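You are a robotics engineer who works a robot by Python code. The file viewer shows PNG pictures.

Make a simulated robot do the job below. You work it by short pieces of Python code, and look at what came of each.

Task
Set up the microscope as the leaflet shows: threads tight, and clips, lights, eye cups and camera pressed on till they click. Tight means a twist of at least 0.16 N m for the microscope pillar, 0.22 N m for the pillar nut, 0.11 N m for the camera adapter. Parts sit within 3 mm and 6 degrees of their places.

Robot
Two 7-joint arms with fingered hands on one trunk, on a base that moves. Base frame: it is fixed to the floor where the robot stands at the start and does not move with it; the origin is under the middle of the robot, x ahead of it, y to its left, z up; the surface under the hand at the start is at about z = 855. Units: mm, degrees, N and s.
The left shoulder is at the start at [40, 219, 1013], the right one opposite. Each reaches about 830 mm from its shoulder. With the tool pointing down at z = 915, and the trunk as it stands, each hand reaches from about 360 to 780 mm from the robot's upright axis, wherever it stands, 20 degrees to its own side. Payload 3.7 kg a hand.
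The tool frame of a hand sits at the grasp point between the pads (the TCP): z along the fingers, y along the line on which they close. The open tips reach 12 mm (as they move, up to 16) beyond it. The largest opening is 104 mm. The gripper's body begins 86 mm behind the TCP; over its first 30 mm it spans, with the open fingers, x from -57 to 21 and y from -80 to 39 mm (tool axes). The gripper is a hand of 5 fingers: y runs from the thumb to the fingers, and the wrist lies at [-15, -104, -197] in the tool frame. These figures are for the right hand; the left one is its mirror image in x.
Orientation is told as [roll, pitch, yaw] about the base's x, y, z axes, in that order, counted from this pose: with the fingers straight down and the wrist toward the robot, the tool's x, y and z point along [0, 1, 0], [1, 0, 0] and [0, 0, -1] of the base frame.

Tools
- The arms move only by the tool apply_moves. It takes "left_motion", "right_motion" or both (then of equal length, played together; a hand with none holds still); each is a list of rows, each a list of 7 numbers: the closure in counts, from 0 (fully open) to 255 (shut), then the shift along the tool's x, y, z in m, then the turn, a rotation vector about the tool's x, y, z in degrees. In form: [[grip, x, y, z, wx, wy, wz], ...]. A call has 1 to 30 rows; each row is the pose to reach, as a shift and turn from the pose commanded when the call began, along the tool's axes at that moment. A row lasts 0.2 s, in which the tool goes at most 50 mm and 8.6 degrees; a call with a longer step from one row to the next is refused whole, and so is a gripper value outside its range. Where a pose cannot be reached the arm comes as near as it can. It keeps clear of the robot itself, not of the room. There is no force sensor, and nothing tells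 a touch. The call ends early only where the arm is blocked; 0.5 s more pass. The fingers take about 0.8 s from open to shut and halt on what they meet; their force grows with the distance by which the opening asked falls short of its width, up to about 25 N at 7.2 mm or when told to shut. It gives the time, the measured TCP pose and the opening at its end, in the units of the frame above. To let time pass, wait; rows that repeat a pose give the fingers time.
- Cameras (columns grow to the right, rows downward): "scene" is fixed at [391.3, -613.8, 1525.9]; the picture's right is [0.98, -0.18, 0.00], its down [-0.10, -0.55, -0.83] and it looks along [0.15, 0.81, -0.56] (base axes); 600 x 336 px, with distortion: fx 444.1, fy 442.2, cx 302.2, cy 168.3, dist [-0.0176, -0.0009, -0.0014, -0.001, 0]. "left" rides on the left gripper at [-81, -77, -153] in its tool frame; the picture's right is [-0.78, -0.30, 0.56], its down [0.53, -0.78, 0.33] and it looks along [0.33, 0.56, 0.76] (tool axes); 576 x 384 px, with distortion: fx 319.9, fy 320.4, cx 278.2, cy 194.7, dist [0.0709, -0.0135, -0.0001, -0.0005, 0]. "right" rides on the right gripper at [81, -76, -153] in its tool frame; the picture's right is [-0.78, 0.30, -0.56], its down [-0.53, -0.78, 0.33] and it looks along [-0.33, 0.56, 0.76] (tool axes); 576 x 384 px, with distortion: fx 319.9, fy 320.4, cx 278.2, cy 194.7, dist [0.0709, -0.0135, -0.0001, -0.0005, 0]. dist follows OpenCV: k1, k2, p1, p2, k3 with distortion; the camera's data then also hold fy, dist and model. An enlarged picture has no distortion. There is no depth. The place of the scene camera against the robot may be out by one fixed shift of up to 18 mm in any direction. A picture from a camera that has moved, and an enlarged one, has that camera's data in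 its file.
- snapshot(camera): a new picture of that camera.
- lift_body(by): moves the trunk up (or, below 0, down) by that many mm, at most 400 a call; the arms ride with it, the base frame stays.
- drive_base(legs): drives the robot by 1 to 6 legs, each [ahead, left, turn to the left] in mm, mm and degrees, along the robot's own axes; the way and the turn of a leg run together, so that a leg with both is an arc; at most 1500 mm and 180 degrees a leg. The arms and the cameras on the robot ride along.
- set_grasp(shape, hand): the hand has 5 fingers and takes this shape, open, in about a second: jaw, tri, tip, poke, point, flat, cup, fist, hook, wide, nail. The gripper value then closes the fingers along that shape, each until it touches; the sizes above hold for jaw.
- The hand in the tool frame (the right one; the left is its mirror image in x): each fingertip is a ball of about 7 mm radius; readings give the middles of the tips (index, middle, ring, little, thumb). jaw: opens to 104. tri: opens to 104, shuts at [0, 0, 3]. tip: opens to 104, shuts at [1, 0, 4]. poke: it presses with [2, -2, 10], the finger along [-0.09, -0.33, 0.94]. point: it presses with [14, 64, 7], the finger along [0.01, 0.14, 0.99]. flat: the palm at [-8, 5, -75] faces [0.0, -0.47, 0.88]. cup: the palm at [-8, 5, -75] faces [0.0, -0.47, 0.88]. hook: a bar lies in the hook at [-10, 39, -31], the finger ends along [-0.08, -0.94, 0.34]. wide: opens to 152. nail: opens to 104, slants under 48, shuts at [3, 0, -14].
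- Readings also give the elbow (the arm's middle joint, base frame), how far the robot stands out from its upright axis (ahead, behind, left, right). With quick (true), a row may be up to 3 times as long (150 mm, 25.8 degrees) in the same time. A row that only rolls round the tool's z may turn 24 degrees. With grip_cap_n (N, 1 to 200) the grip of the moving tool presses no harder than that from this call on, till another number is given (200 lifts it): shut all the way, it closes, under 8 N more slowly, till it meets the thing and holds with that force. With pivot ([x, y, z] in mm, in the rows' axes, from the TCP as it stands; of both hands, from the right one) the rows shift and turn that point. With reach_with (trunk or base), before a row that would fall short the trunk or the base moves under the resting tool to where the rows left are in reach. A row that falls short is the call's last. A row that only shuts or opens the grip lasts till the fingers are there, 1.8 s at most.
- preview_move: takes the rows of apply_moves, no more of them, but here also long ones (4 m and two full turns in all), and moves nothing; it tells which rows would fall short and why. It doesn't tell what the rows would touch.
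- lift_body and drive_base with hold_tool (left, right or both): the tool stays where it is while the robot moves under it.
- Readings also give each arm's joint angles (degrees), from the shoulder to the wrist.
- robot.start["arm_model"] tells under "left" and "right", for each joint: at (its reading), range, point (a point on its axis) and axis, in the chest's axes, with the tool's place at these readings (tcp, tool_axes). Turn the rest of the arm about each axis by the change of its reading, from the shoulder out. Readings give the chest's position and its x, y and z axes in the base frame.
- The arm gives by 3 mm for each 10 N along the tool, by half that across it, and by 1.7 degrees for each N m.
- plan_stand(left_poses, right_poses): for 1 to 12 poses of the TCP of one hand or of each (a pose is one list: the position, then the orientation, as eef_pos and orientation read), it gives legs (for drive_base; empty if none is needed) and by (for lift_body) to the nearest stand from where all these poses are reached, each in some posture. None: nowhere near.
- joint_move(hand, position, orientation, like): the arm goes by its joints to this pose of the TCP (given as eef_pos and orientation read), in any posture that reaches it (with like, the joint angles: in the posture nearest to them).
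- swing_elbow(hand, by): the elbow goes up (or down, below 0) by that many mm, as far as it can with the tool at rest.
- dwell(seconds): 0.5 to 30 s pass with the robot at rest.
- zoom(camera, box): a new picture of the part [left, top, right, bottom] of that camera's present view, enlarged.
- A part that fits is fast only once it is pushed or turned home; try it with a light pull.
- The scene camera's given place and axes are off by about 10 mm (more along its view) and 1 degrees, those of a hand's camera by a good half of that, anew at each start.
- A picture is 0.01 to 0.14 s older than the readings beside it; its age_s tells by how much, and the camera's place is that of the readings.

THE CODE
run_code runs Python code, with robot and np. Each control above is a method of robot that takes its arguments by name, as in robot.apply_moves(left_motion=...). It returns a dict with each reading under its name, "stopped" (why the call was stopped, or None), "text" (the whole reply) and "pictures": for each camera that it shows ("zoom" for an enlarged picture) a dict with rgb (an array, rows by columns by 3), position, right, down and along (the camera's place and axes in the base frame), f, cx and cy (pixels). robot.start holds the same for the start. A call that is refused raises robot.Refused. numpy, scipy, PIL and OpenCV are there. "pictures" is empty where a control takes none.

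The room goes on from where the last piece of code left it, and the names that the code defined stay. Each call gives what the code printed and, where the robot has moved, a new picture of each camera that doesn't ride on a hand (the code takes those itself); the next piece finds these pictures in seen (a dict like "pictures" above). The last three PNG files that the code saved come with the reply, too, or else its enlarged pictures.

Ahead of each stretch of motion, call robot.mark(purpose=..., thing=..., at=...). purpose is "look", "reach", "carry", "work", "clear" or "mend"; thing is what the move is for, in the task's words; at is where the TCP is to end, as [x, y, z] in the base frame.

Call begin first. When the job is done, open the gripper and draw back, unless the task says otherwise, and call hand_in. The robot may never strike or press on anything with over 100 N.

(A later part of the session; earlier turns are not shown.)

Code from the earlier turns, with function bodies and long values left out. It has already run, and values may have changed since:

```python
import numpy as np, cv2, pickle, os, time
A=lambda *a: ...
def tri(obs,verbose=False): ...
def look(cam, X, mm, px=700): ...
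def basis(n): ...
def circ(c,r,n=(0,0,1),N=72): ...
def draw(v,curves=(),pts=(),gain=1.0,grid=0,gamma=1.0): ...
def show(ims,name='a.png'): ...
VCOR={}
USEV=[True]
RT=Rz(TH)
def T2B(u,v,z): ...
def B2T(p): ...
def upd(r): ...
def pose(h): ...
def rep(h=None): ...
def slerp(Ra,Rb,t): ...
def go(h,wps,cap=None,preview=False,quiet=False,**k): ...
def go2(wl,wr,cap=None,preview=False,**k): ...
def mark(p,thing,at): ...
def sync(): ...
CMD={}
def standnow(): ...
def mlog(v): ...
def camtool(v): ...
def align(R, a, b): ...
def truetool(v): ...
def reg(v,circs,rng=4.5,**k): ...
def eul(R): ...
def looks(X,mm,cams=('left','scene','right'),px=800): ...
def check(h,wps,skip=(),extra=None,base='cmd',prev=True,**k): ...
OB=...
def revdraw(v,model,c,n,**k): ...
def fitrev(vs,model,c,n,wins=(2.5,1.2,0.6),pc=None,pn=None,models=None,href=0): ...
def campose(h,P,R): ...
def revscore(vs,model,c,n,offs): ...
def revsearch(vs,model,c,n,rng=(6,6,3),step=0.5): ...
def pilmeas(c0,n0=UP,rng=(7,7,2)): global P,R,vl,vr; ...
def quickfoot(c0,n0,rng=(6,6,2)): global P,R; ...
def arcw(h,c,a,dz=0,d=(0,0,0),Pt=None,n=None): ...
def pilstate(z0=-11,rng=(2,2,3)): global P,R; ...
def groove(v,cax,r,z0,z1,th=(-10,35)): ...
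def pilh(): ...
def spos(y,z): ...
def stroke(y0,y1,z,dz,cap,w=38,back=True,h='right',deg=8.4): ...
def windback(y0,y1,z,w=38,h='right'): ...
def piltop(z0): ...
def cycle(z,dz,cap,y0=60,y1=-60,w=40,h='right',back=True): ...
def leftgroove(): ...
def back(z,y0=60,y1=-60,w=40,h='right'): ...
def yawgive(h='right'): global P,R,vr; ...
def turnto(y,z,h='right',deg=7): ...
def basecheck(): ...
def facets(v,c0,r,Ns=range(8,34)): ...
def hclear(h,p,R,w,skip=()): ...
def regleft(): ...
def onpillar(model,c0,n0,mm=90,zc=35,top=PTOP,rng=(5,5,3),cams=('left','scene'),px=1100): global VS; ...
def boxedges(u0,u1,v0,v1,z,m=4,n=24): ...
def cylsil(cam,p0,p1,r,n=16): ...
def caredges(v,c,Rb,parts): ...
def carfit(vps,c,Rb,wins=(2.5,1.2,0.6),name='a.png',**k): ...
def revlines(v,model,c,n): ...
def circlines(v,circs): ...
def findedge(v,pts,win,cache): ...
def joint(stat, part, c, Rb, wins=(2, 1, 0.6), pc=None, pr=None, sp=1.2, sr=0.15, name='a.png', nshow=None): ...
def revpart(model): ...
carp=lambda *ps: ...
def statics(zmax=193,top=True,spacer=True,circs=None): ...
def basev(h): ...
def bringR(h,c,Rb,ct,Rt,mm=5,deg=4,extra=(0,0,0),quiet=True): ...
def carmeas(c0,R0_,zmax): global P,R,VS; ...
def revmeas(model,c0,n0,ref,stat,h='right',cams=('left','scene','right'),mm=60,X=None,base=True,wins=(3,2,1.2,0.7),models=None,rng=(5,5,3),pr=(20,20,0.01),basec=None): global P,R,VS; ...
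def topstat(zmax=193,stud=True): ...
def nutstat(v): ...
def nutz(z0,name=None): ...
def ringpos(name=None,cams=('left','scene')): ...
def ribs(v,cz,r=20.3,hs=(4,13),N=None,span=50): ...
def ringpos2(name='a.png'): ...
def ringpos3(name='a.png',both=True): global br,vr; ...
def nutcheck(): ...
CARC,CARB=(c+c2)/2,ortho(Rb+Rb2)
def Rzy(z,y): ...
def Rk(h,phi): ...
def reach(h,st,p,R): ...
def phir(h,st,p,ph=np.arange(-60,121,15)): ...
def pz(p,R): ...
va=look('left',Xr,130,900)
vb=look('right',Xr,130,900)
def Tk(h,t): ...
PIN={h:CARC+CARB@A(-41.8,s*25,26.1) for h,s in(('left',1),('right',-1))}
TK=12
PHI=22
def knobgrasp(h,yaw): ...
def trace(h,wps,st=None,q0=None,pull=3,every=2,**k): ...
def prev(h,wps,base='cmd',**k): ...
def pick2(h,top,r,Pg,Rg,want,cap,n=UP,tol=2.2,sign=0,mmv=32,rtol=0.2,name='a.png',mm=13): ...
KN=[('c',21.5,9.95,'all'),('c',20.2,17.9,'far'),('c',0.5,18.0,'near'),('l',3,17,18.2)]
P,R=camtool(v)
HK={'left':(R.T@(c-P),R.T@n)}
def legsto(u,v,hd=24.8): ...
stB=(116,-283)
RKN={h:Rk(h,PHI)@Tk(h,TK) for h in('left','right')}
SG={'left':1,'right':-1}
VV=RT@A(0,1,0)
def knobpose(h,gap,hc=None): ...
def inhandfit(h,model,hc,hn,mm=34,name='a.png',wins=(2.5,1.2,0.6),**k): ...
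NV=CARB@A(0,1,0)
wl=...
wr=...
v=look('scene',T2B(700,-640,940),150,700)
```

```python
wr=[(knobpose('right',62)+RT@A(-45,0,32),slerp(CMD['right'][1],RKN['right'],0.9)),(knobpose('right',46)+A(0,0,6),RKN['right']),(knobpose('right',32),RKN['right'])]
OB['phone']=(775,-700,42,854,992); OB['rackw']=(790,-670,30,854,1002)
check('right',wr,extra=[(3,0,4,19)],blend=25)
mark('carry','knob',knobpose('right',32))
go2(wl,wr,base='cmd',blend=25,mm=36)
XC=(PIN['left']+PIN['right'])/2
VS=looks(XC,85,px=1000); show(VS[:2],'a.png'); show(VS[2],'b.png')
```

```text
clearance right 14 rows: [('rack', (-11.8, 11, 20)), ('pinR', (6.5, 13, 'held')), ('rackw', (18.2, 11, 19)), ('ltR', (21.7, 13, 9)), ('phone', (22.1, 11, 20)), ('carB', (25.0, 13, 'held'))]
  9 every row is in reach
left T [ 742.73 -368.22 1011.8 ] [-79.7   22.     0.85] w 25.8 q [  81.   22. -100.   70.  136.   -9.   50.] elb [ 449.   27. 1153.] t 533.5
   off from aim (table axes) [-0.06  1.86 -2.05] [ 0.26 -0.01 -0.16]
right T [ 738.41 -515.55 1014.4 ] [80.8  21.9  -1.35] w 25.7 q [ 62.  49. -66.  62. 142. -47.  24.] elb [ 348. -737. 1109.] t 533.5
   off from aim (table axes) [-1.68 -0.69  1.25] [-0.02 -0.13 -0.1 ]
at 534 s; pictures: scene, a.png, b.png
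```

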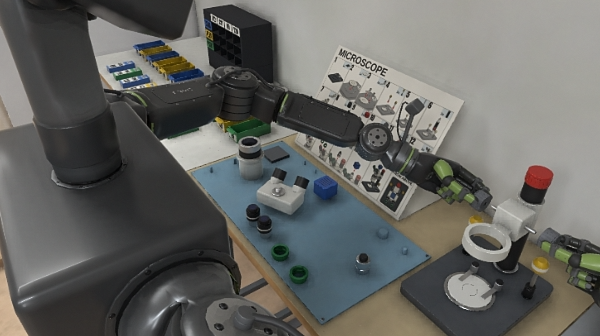

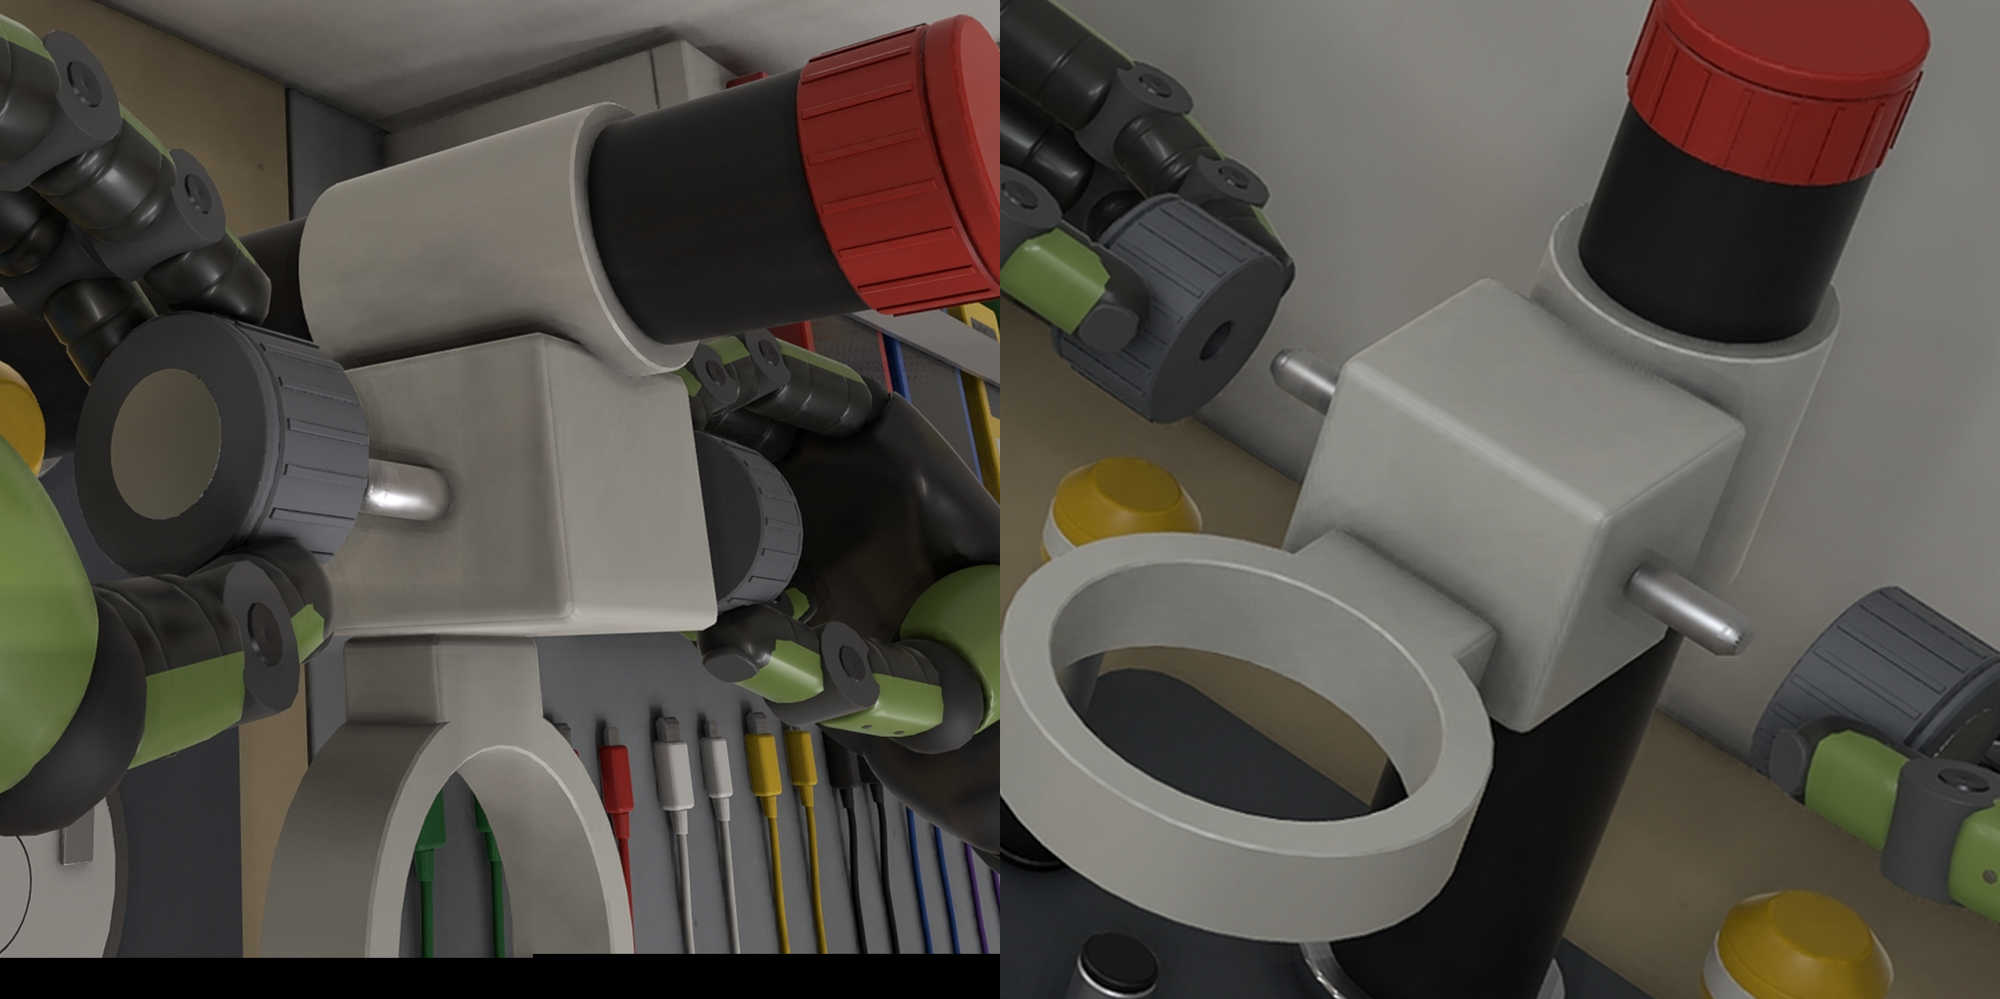

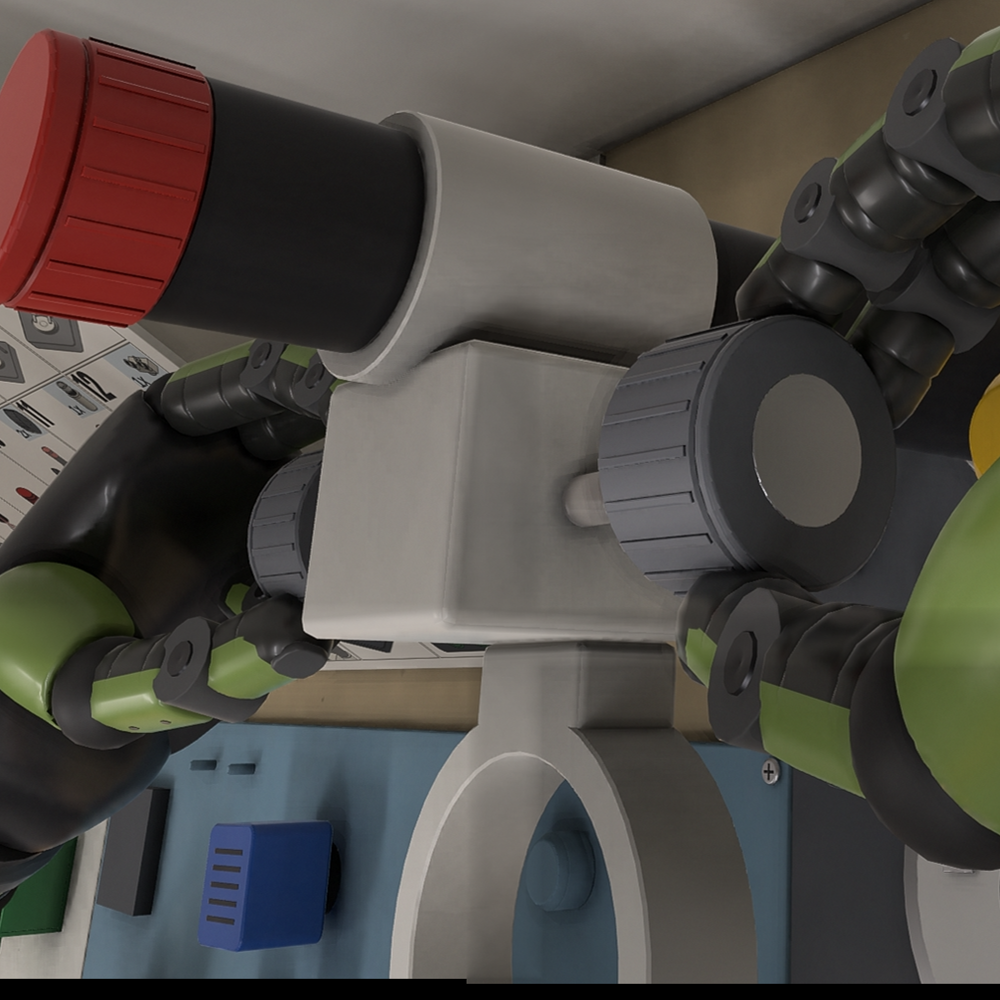

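```python
CZ=CARB[:,2]
CCIR=[(CARC+CARB@A(-110,0,18.7),30.4,CZ,{}),(CARC+CZ*0.3,23,CZ,{'arc':(0.3,1)}),(CARC+CZ*90.1,18.8,CZ,{'arc':(0.2,1)})]
def carstat(*ps):
    def f(v):
        out=[CARC+p@CARB.T for _,p in caredges(v,CARC,CARB,ps)]
        out+=revlines(v,[('l',62,88,18.8),('c',90.1,18.8,'near')],CARC,CZ)
        return out
    return f
KOWN=[('c',21.5,9.95,'all'),('c',20.2,17.9,'far'),('c',0.5,18.0,'near'),('l',3,17,18.2)]
KSC={'left':[('c',0,4.4,'all'),('c',0.4,18,'far'),('l',3,17,18.2),('c',20.4,17.9,'near')],'right':[('c',0.4,18,'near'),('l',3,17,18.2),('c',20.2,17.9,'far')]}
def knobmeas(h,name='a.png',scene=True,wins=(2.5,1.5,0.9,0.6),pins=True):
    global P,R,vo,vsn
    X=PIN[h]+VV*SG[h]*12
    vo=look(h,XC+RT@A(-15,SG[h]*10,12),90,1400); mlog(vo); reg(vo,CCIR,rng=6,verbose=False)
    P,R=truetool(vo); c=P+R@HK[h][0]; n=R@HK[h][1]; vsn=look('scene',c+n*5,45,900)
    st=[(vo,carstat('ring','sleeve',*(['pinL' if h=='left' else 'pinR'] if pins else [])))]
    part=[(vo,revpart(KOWN))]+([(vsn,revpart(KSC[h]))] if scene else []); a,b=basis(n)
    c,Rb=joint(st,part,c,np.array([a,b,n]).T,wins=wins,name=name); n=Rb[:,2]; P,R=truetool(vo)
    tn=B2T(n); print(h,'hole from pin root',B2T(c-PIN[h]),'axis off (u,z deg)',np.degrees([tn[0],tn[2]]),'in hand',R.T@(c-P),R.T@n,'give',B2T(P-CMD[h][0]),B2T(pose(h)[0]-CMD[h][0]))
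    KM[h]=(c,n,P.copy(),R.copy()); return c,n
KM={}
knobmeas('left','a.png'); knobmeas('right','b.png')
vs=look('scene',XC,60,1200); show([draw(vs,[np.vstack(carstat('pinL','pinR','ring','sleeve')(vs)),np.vstack([circ(PIN[h]+NV*SG[h]*18.5,2.6,NV,24) for h in PIN]+[circ(PIN['right'],4,NV,24)])])],'c.png')
```

```text
lS 172/203 lP 103/138 sP 30/74 [('left', [-1.76, -0.93, -0.63, 0.02, -0.11, -0.04])]
left hole from pin root [ 2.29 34.05 -4.12] axis off (u,z deg) [0.52 3.05] in hand [-1.24 -2.29 15.52] [ 0.12  0.   -0.99] give [ 2.01  3.03 -2.58] [-0.06  1.86 -2.05]
   rS 161/189 rP 98/142 sP 40/71 [('right', [-1.4, -1.72, 1.87, 0.07, 0.09, -0.15])]
right hole from pin root [  1.78 -31.52   1.39] axis off (u,z deg) [-2.27 -0.61] in hand [ 5.3  -1.07 14.92] [-0.18 -0.01 -0.98] give [1.33 1.12 0.39] [-1.68 -0.69  1.25]
at 534 s; pictures: a.png, b.png, c.png
```

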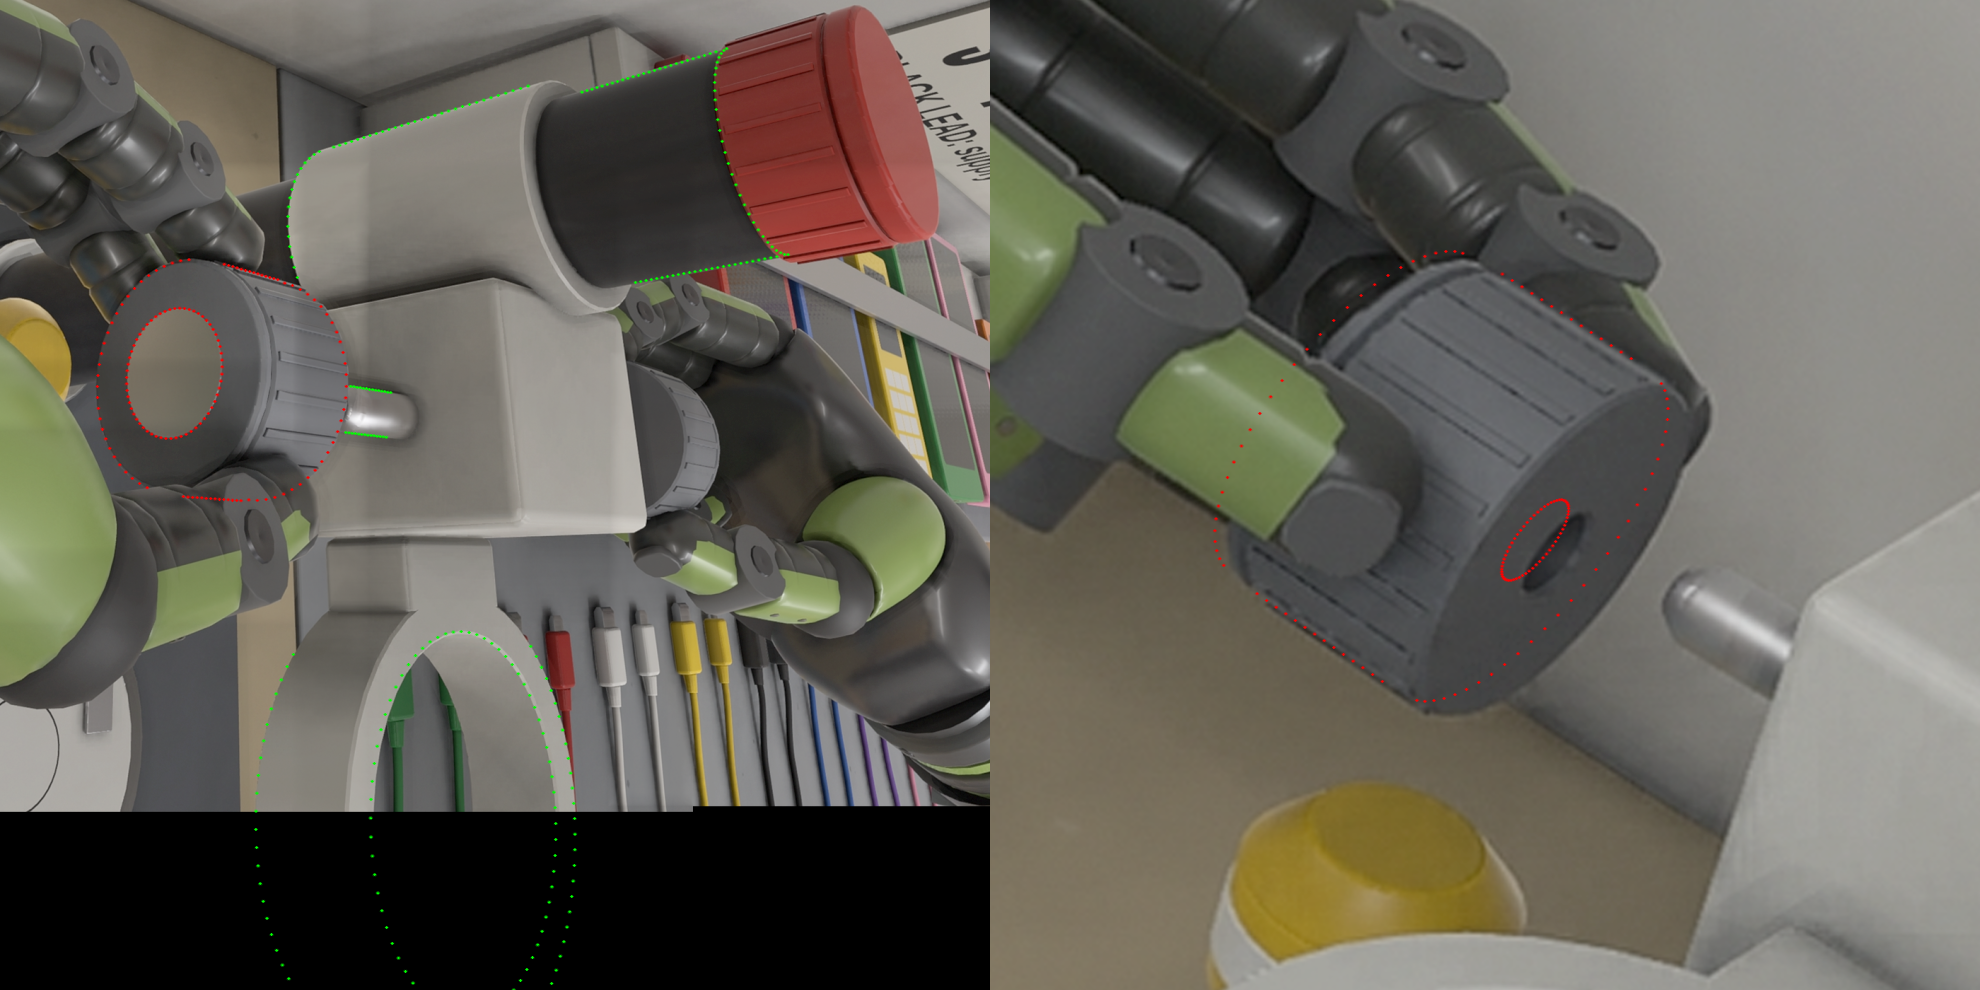

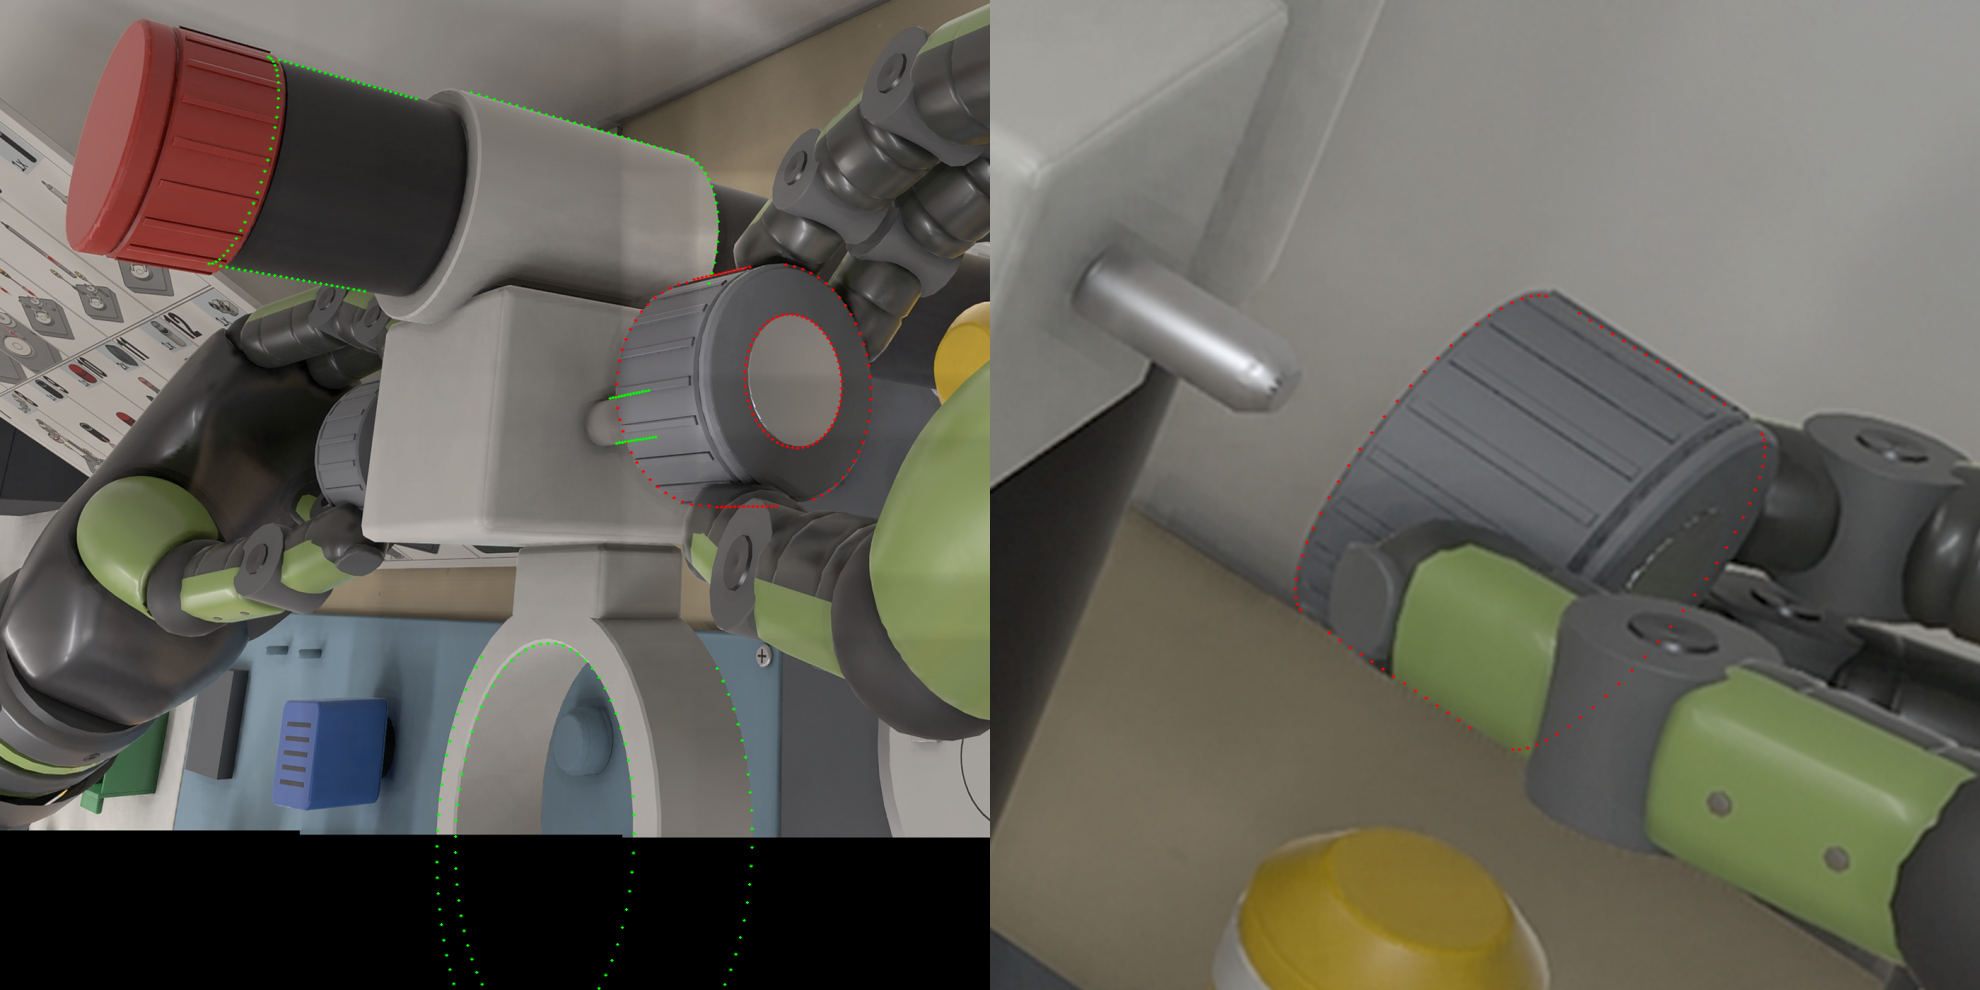

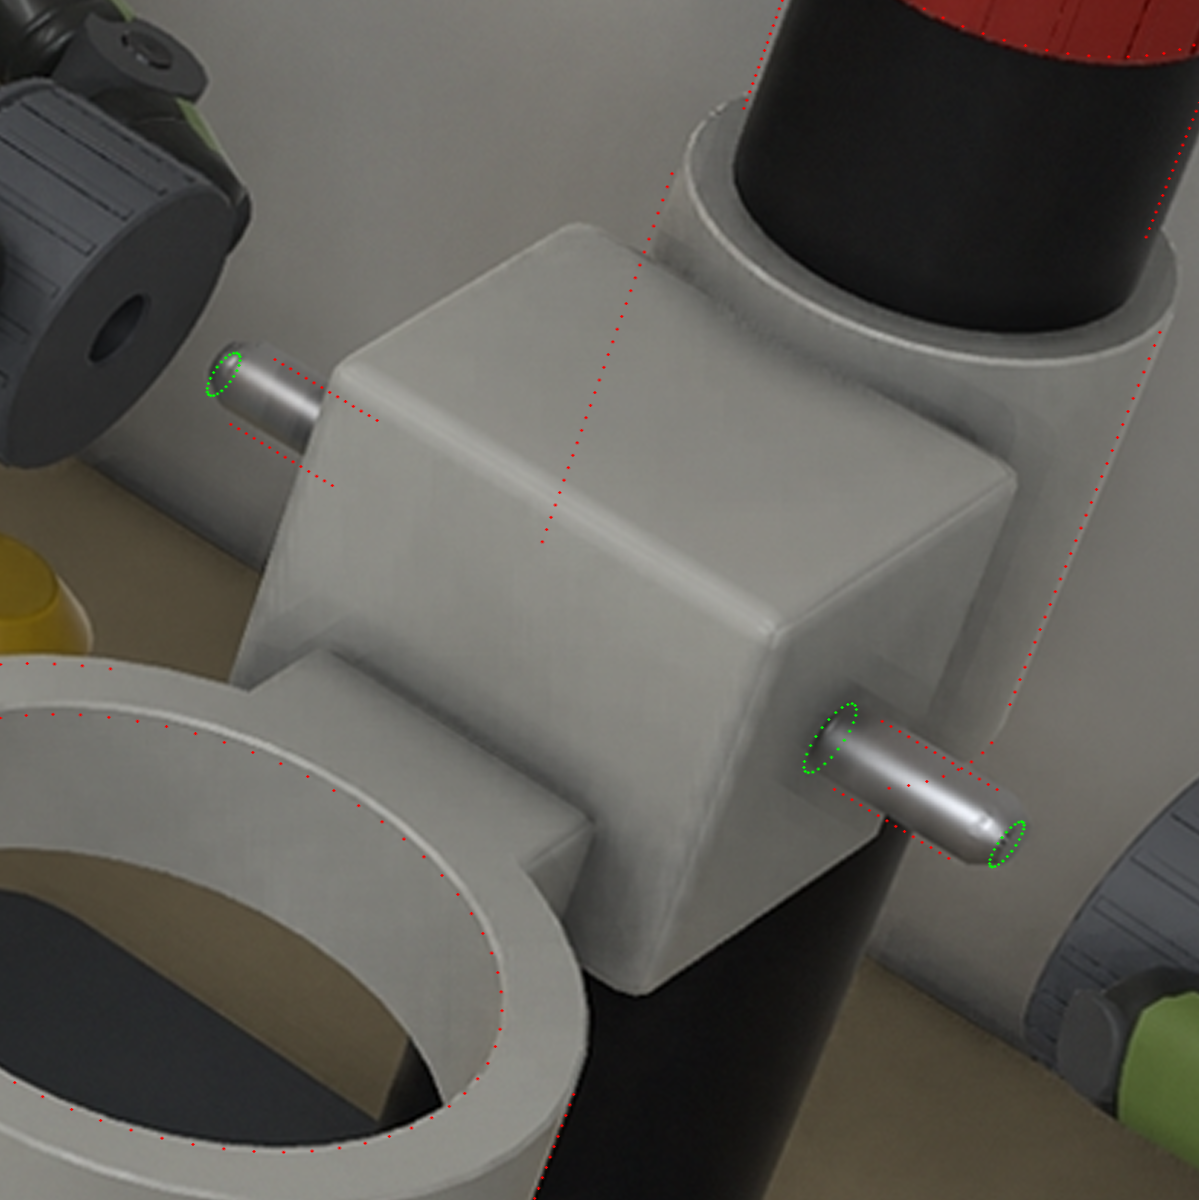

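```python
def carpart(*ps):
    def f(v,c,Rb):
        out=[p for _,p in caredges(v,c,Rb,ps)]
        if 'sp' in ps: out+=[(p-c)@Rb for p in revlines(v,[('l',64,86,18.8)],c,Rb[:,2])]
        return out
    return f
def carstat(*ps): return lambda v:[CARC+p@CARB.T for p in carpart(*ps)(v,CARC,CARB)]
vl=look('left',XC+RT@A(-15,10,12),90,1400); vr=look('right',XC+RT@A(-15,-10,12),90,1400); vs=look('scene',XC+RT@A(-25,0,8),90,1400)
c,Rb=joint([],[(vs,carpart('ring','pinL','pinR','sleeve','sp')),(vl,carpart('ring','pinL','sleeve','sp')),(vr,carpart('ring','sleeve','sp'))],CARC,CARB,wins=(1.5,1,0.7,0.5),pc=(1,1,1),pr=(0.3,0.3,1),sp=2.0,name='c.png')
print(B2T(c-CARC),eul(Rb),eul(CARB)); CARC,CARB=c,Rb; CZ=CARB[:,2]; NV=CARB[:,1]
PIN={h:CARC+CARB@A(-41.9,s*25,26.3) for h,s in SG.items()}
CCIR=[(CARC+CARB@A(-110,0,18.7),30.4,CZ,{}),(CARC+CZ*0.3,23,CZ,{'arc':(0.3,1)})]
KSC['left']=[('c',0,4.4,'all'),('c',0.4,18,'all'),('l',3,17,18.2)]
def knobmeas(h,name='a.png',wins=(1.5,1,0.7,0.5),pins=True,hole=True,rng=(3,3,3)):
    global P,R,vo,vsn
    vo=look(h,XC+RT@A(-15,SG[h]*10,12),90,1400); mlog(vo)
    if vo.key not in VCOR: reg(vo,CCIR,rng=6,verbose=False)
    P,R=truetool(vo); c=P+R@HK[h][0]; n=R@HK[h][1]; vsn=look('scene',c+n*5,45,900); ms=KSC[h] if hole else KSC['right']
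    offs=np.array(np.meshgrid(*[np.arange(-r,r+.01,0.4) for r in rng])).reshape(3,-1).T@RT.T
    c=c+offs[(revscore([vo],KOWN,c,n,offs)+revscore([vsn],ms,c,n,offs)).argmax()]
    st=[(vo,carstat('ring','sleeve','sp',*(['pinL'] if pins and h=='left' else [])))]; a,b=basis(n)
    c,Rb=joint(st,[(vo,revpart(KOWN)),(vsn,revpart(ms))],c,np.array([a,b,n]).T,wins=wins,name=name,sp=2.0); n=Rb[:,2]; P,R=truetool(vo)
    tn=CARB.T@n; print(h,'hole from pin root',CARB.T@(c-PIN[h]),'axis off (u,z deg)',np.degrees([tn[0],tn[2]]),'in hand',R.T@(c-P),R.T@n,'give',B2T(P-CMD[h][0]),B2T(pose(h)[0]-CMD[h][0]))
    KM[h]=(c,n,P.copy(),R.copy()); return c,n
knobmeas('left','a.png'); knobmeas('right','b.png')
```

```text
sP 248/291 lP 160/176 rP 150/153 [('left', [-0.72, -0.37, 0.33, 0.03, -0.0, 0.05]), ('right', [-1.42, -1.63, 0.25, 0.03, -0.02, -0.02])]
[-0.61 -0.47  1.46] [-0.05  0.08 -0.16] [-0.45  0.13  0.03]
   lS 163/176 lP 109/138 sP 95/145 [('left', [-0.74, -0.29, 0.6, 0.03, 0.0, 0.02])]
left hole from pin root [ 2.8  32.16 -5.98] axis off (u,z deg) [0.4 2.3] in hand [-1.22 -2.16 16.03] [ 0.13  0.01 -0.99] give [ 1.88  1.11 -2.54] [-0.06  1.86 -2.05]
   rS 144/153 rP 108/143 sP 44/67 [('right', [-1.82, -1.81, 0.26, 0.01, 0.05, -0.06])]
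right hole from pin root [  2.12 -30.96   0.68] axis off (u,z deg) [-1.54 -1.53] in hand [ 4.82 -0.72 15.77] [-0.19  0.   -0.98] give [0.64 0.41 1.84] [-1.68 -0.69  1.25]
at 534 s; pictures: c.png, a.png, b.png
```

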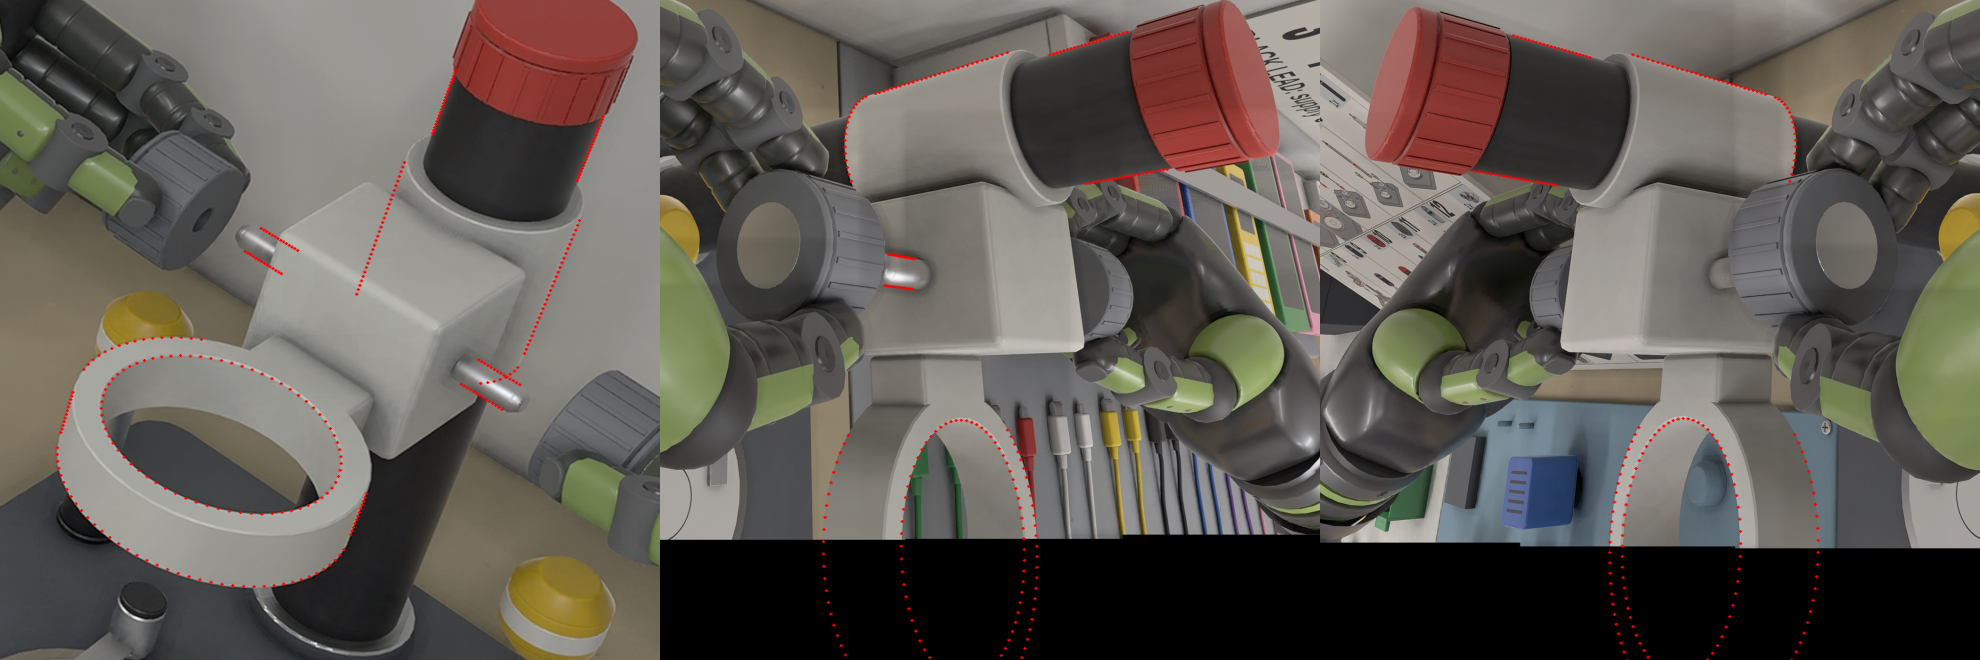

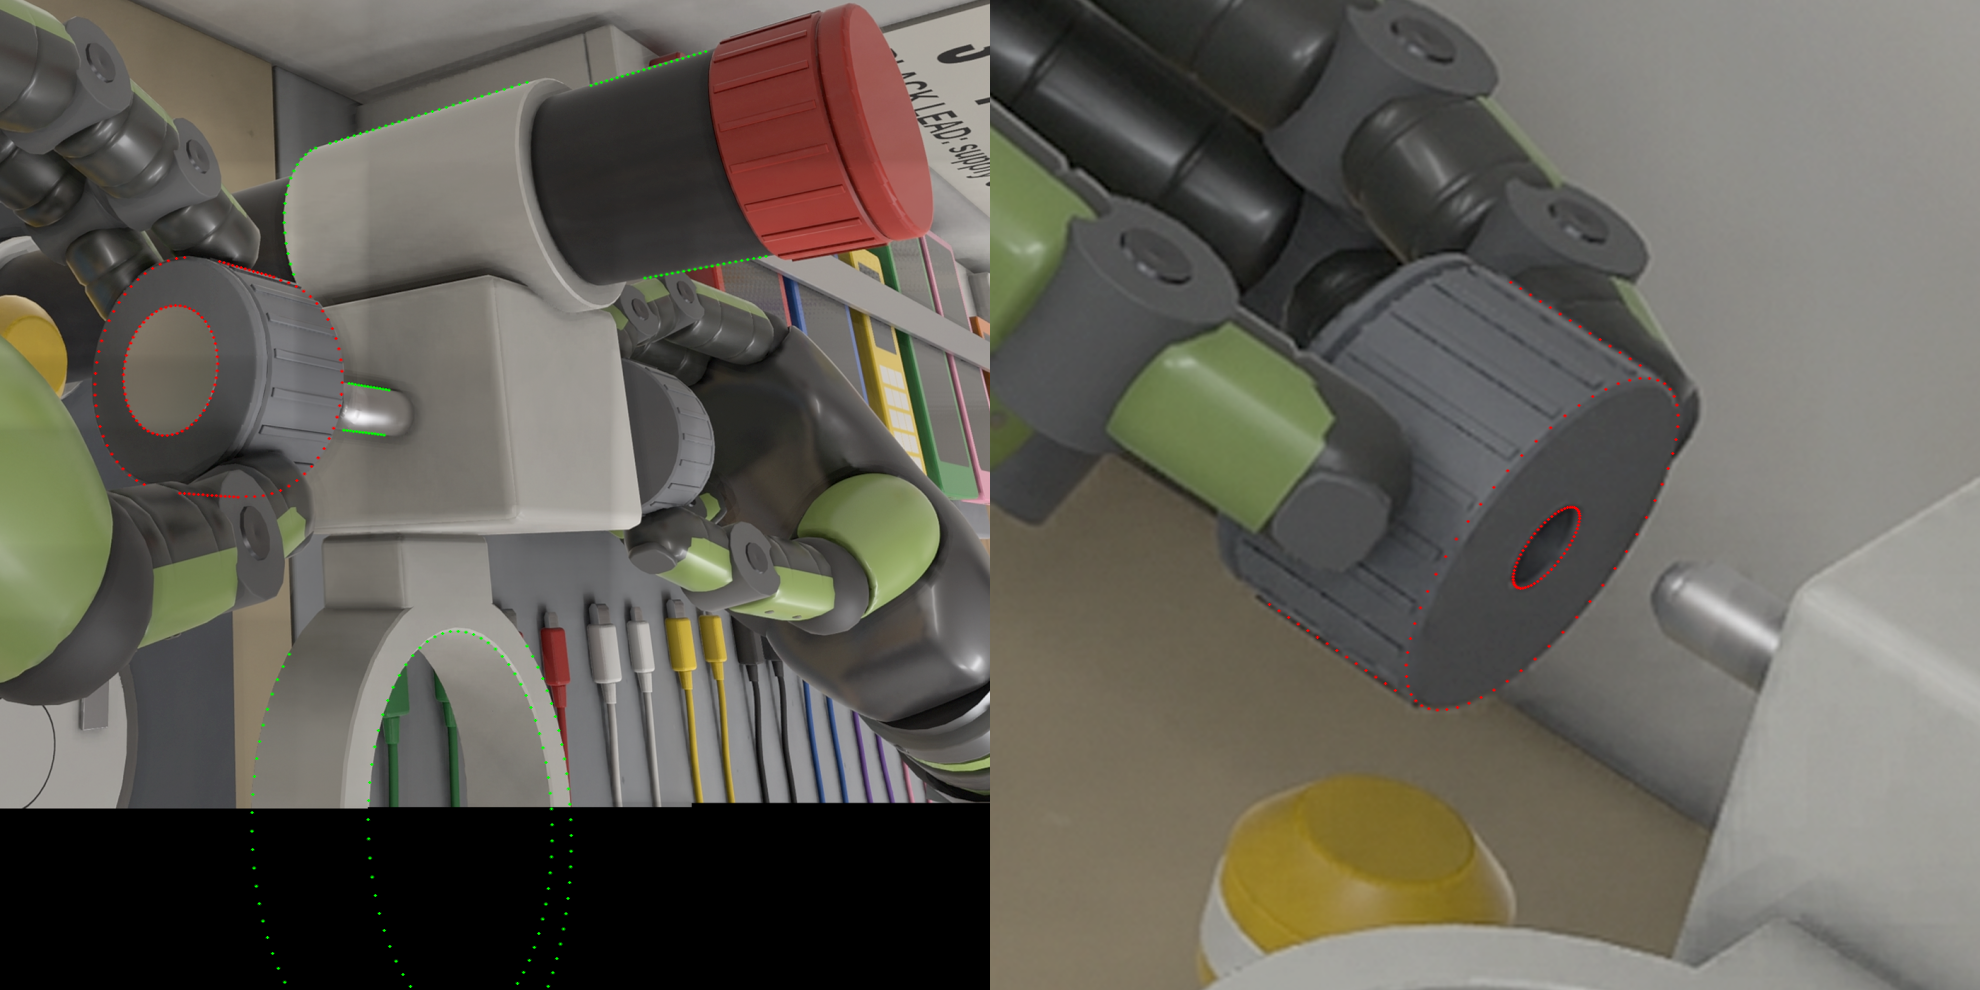

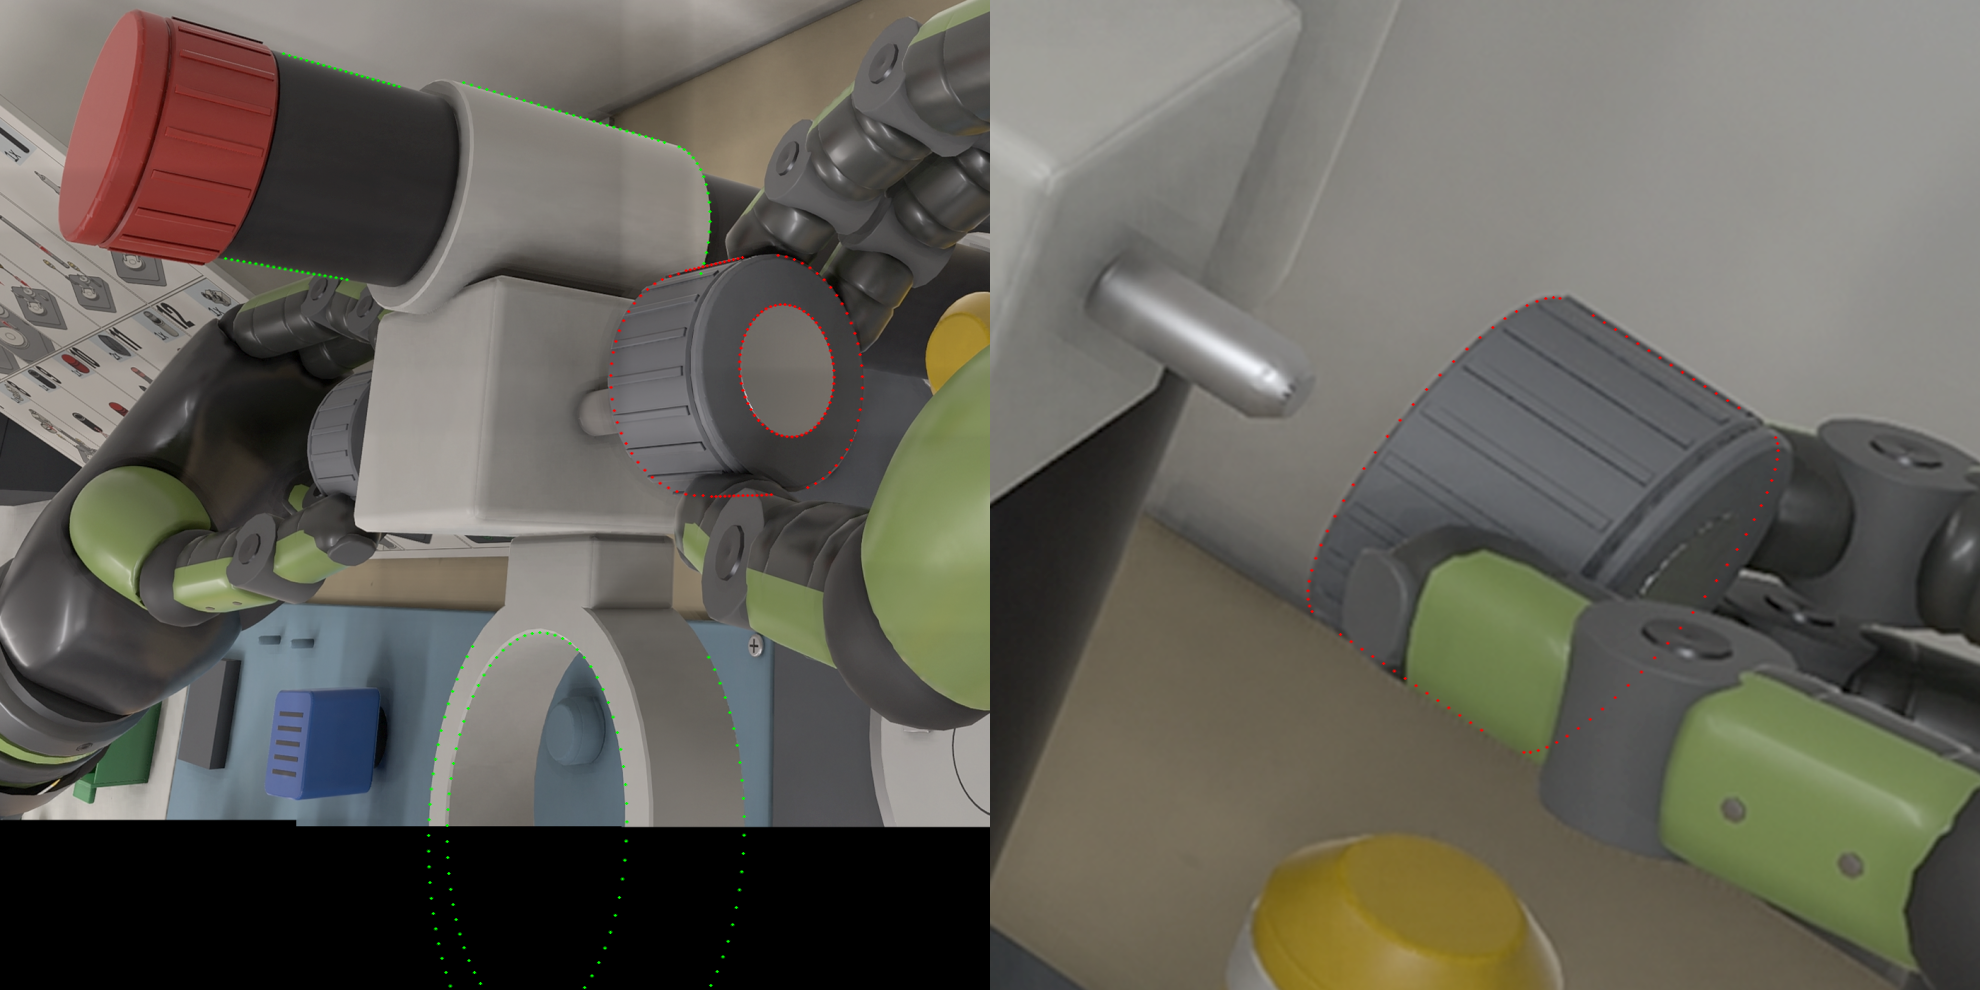

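```python
def aim(h,c,n,Pt,Rt,target,nd,relax=0.0,settle=(0,0,0)):
    hc,hn=Rt.T@(c-Pt),Rt.T@n; Rd=align(Rt,hn,nd); Pd=A(target)-Rd@hc; Pc,Rc=CMD[h]
    return (Pc+(Pd-Pt)+relax*(pose(h)[0]-Pc-RT@A(settle)),Rd@Rt.T@Rc)
def kaim(h,gap,relax=0.0,d=(0,0,0),turn=True):
    c,n,Pt,Rt=KM[h]; HK[h]=(Rt.T@(c-Pt),Rt.T@n); return aim(h,c,n,Pt,Rt,PIN[h]+NV*SG[h]*gap+CARB@A(d),NV*SG[h] if turn else n,relax)
wl=[kaim('left',23,0.6)]; wr=[kaim('right',23,0.5)]
print(prev('left',wl+[kaim('left',0)],mm=5))
go2(wl,wr,base='cmd',mm=5,deg=3)
knobmeas('left','a.png'); knobmeas('right','b.png')
```

```text
9 every row is in reach
left T [ 740.58 -377.37 1018.3 ] [-82.4   22.     0.15] w 26.9 q [ 79.  22. -98.  71. 136.  -7.  50.] elb [ 446.   26. 1145.] t 534.3
   off from aim (table axes) [0.77 0.71 0.33] [ 0.05 -0.05 -0.25]
right T [ 737.41 -507.48 1014.5 ] [79.2  22.   -0.25] w 25.8 q [ 64.  49. -67.  62. 140. -48.  24.] elb [ 355. -737. 1117.] t 534.3
   off from aim (table axes) [-0.19 -0.18  0.97] [ 0.03 -0.01  0.06]
   lS 135/150 lP 104/136 sP 109/146 [('left', [-0.04, -1.73, 1.27, 0.07, -0.06, 0.12])]
left hole from pin root [ 0.49 23.75  1.3 ] axis off (u,z deg) [ 0.2  -0.42] in hand [-1.11 -2.28 15.74] [ 0.14  0.01 -0.99] give [ 2.55  0.43 -0.05] [0.77 0.71 0.33]
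   rS 145/157 rP 110/143 sP 55/66 [('right', [-1.5, -0.93, 0.23, -0.01, 0.11, -0.0])]
right hole from pin root [  0.08 -23.26   1.5 ] axis off (u,z deg) [-0.66  0.14] in hand [ 4.92 -0.86 15.7 ] [-0.19 -0.01 -0.98] give [1.7  0.55 2.54] [-0.19 -0.18  0.97]
at 534 s; pictures: scene, a.png, b.png
```

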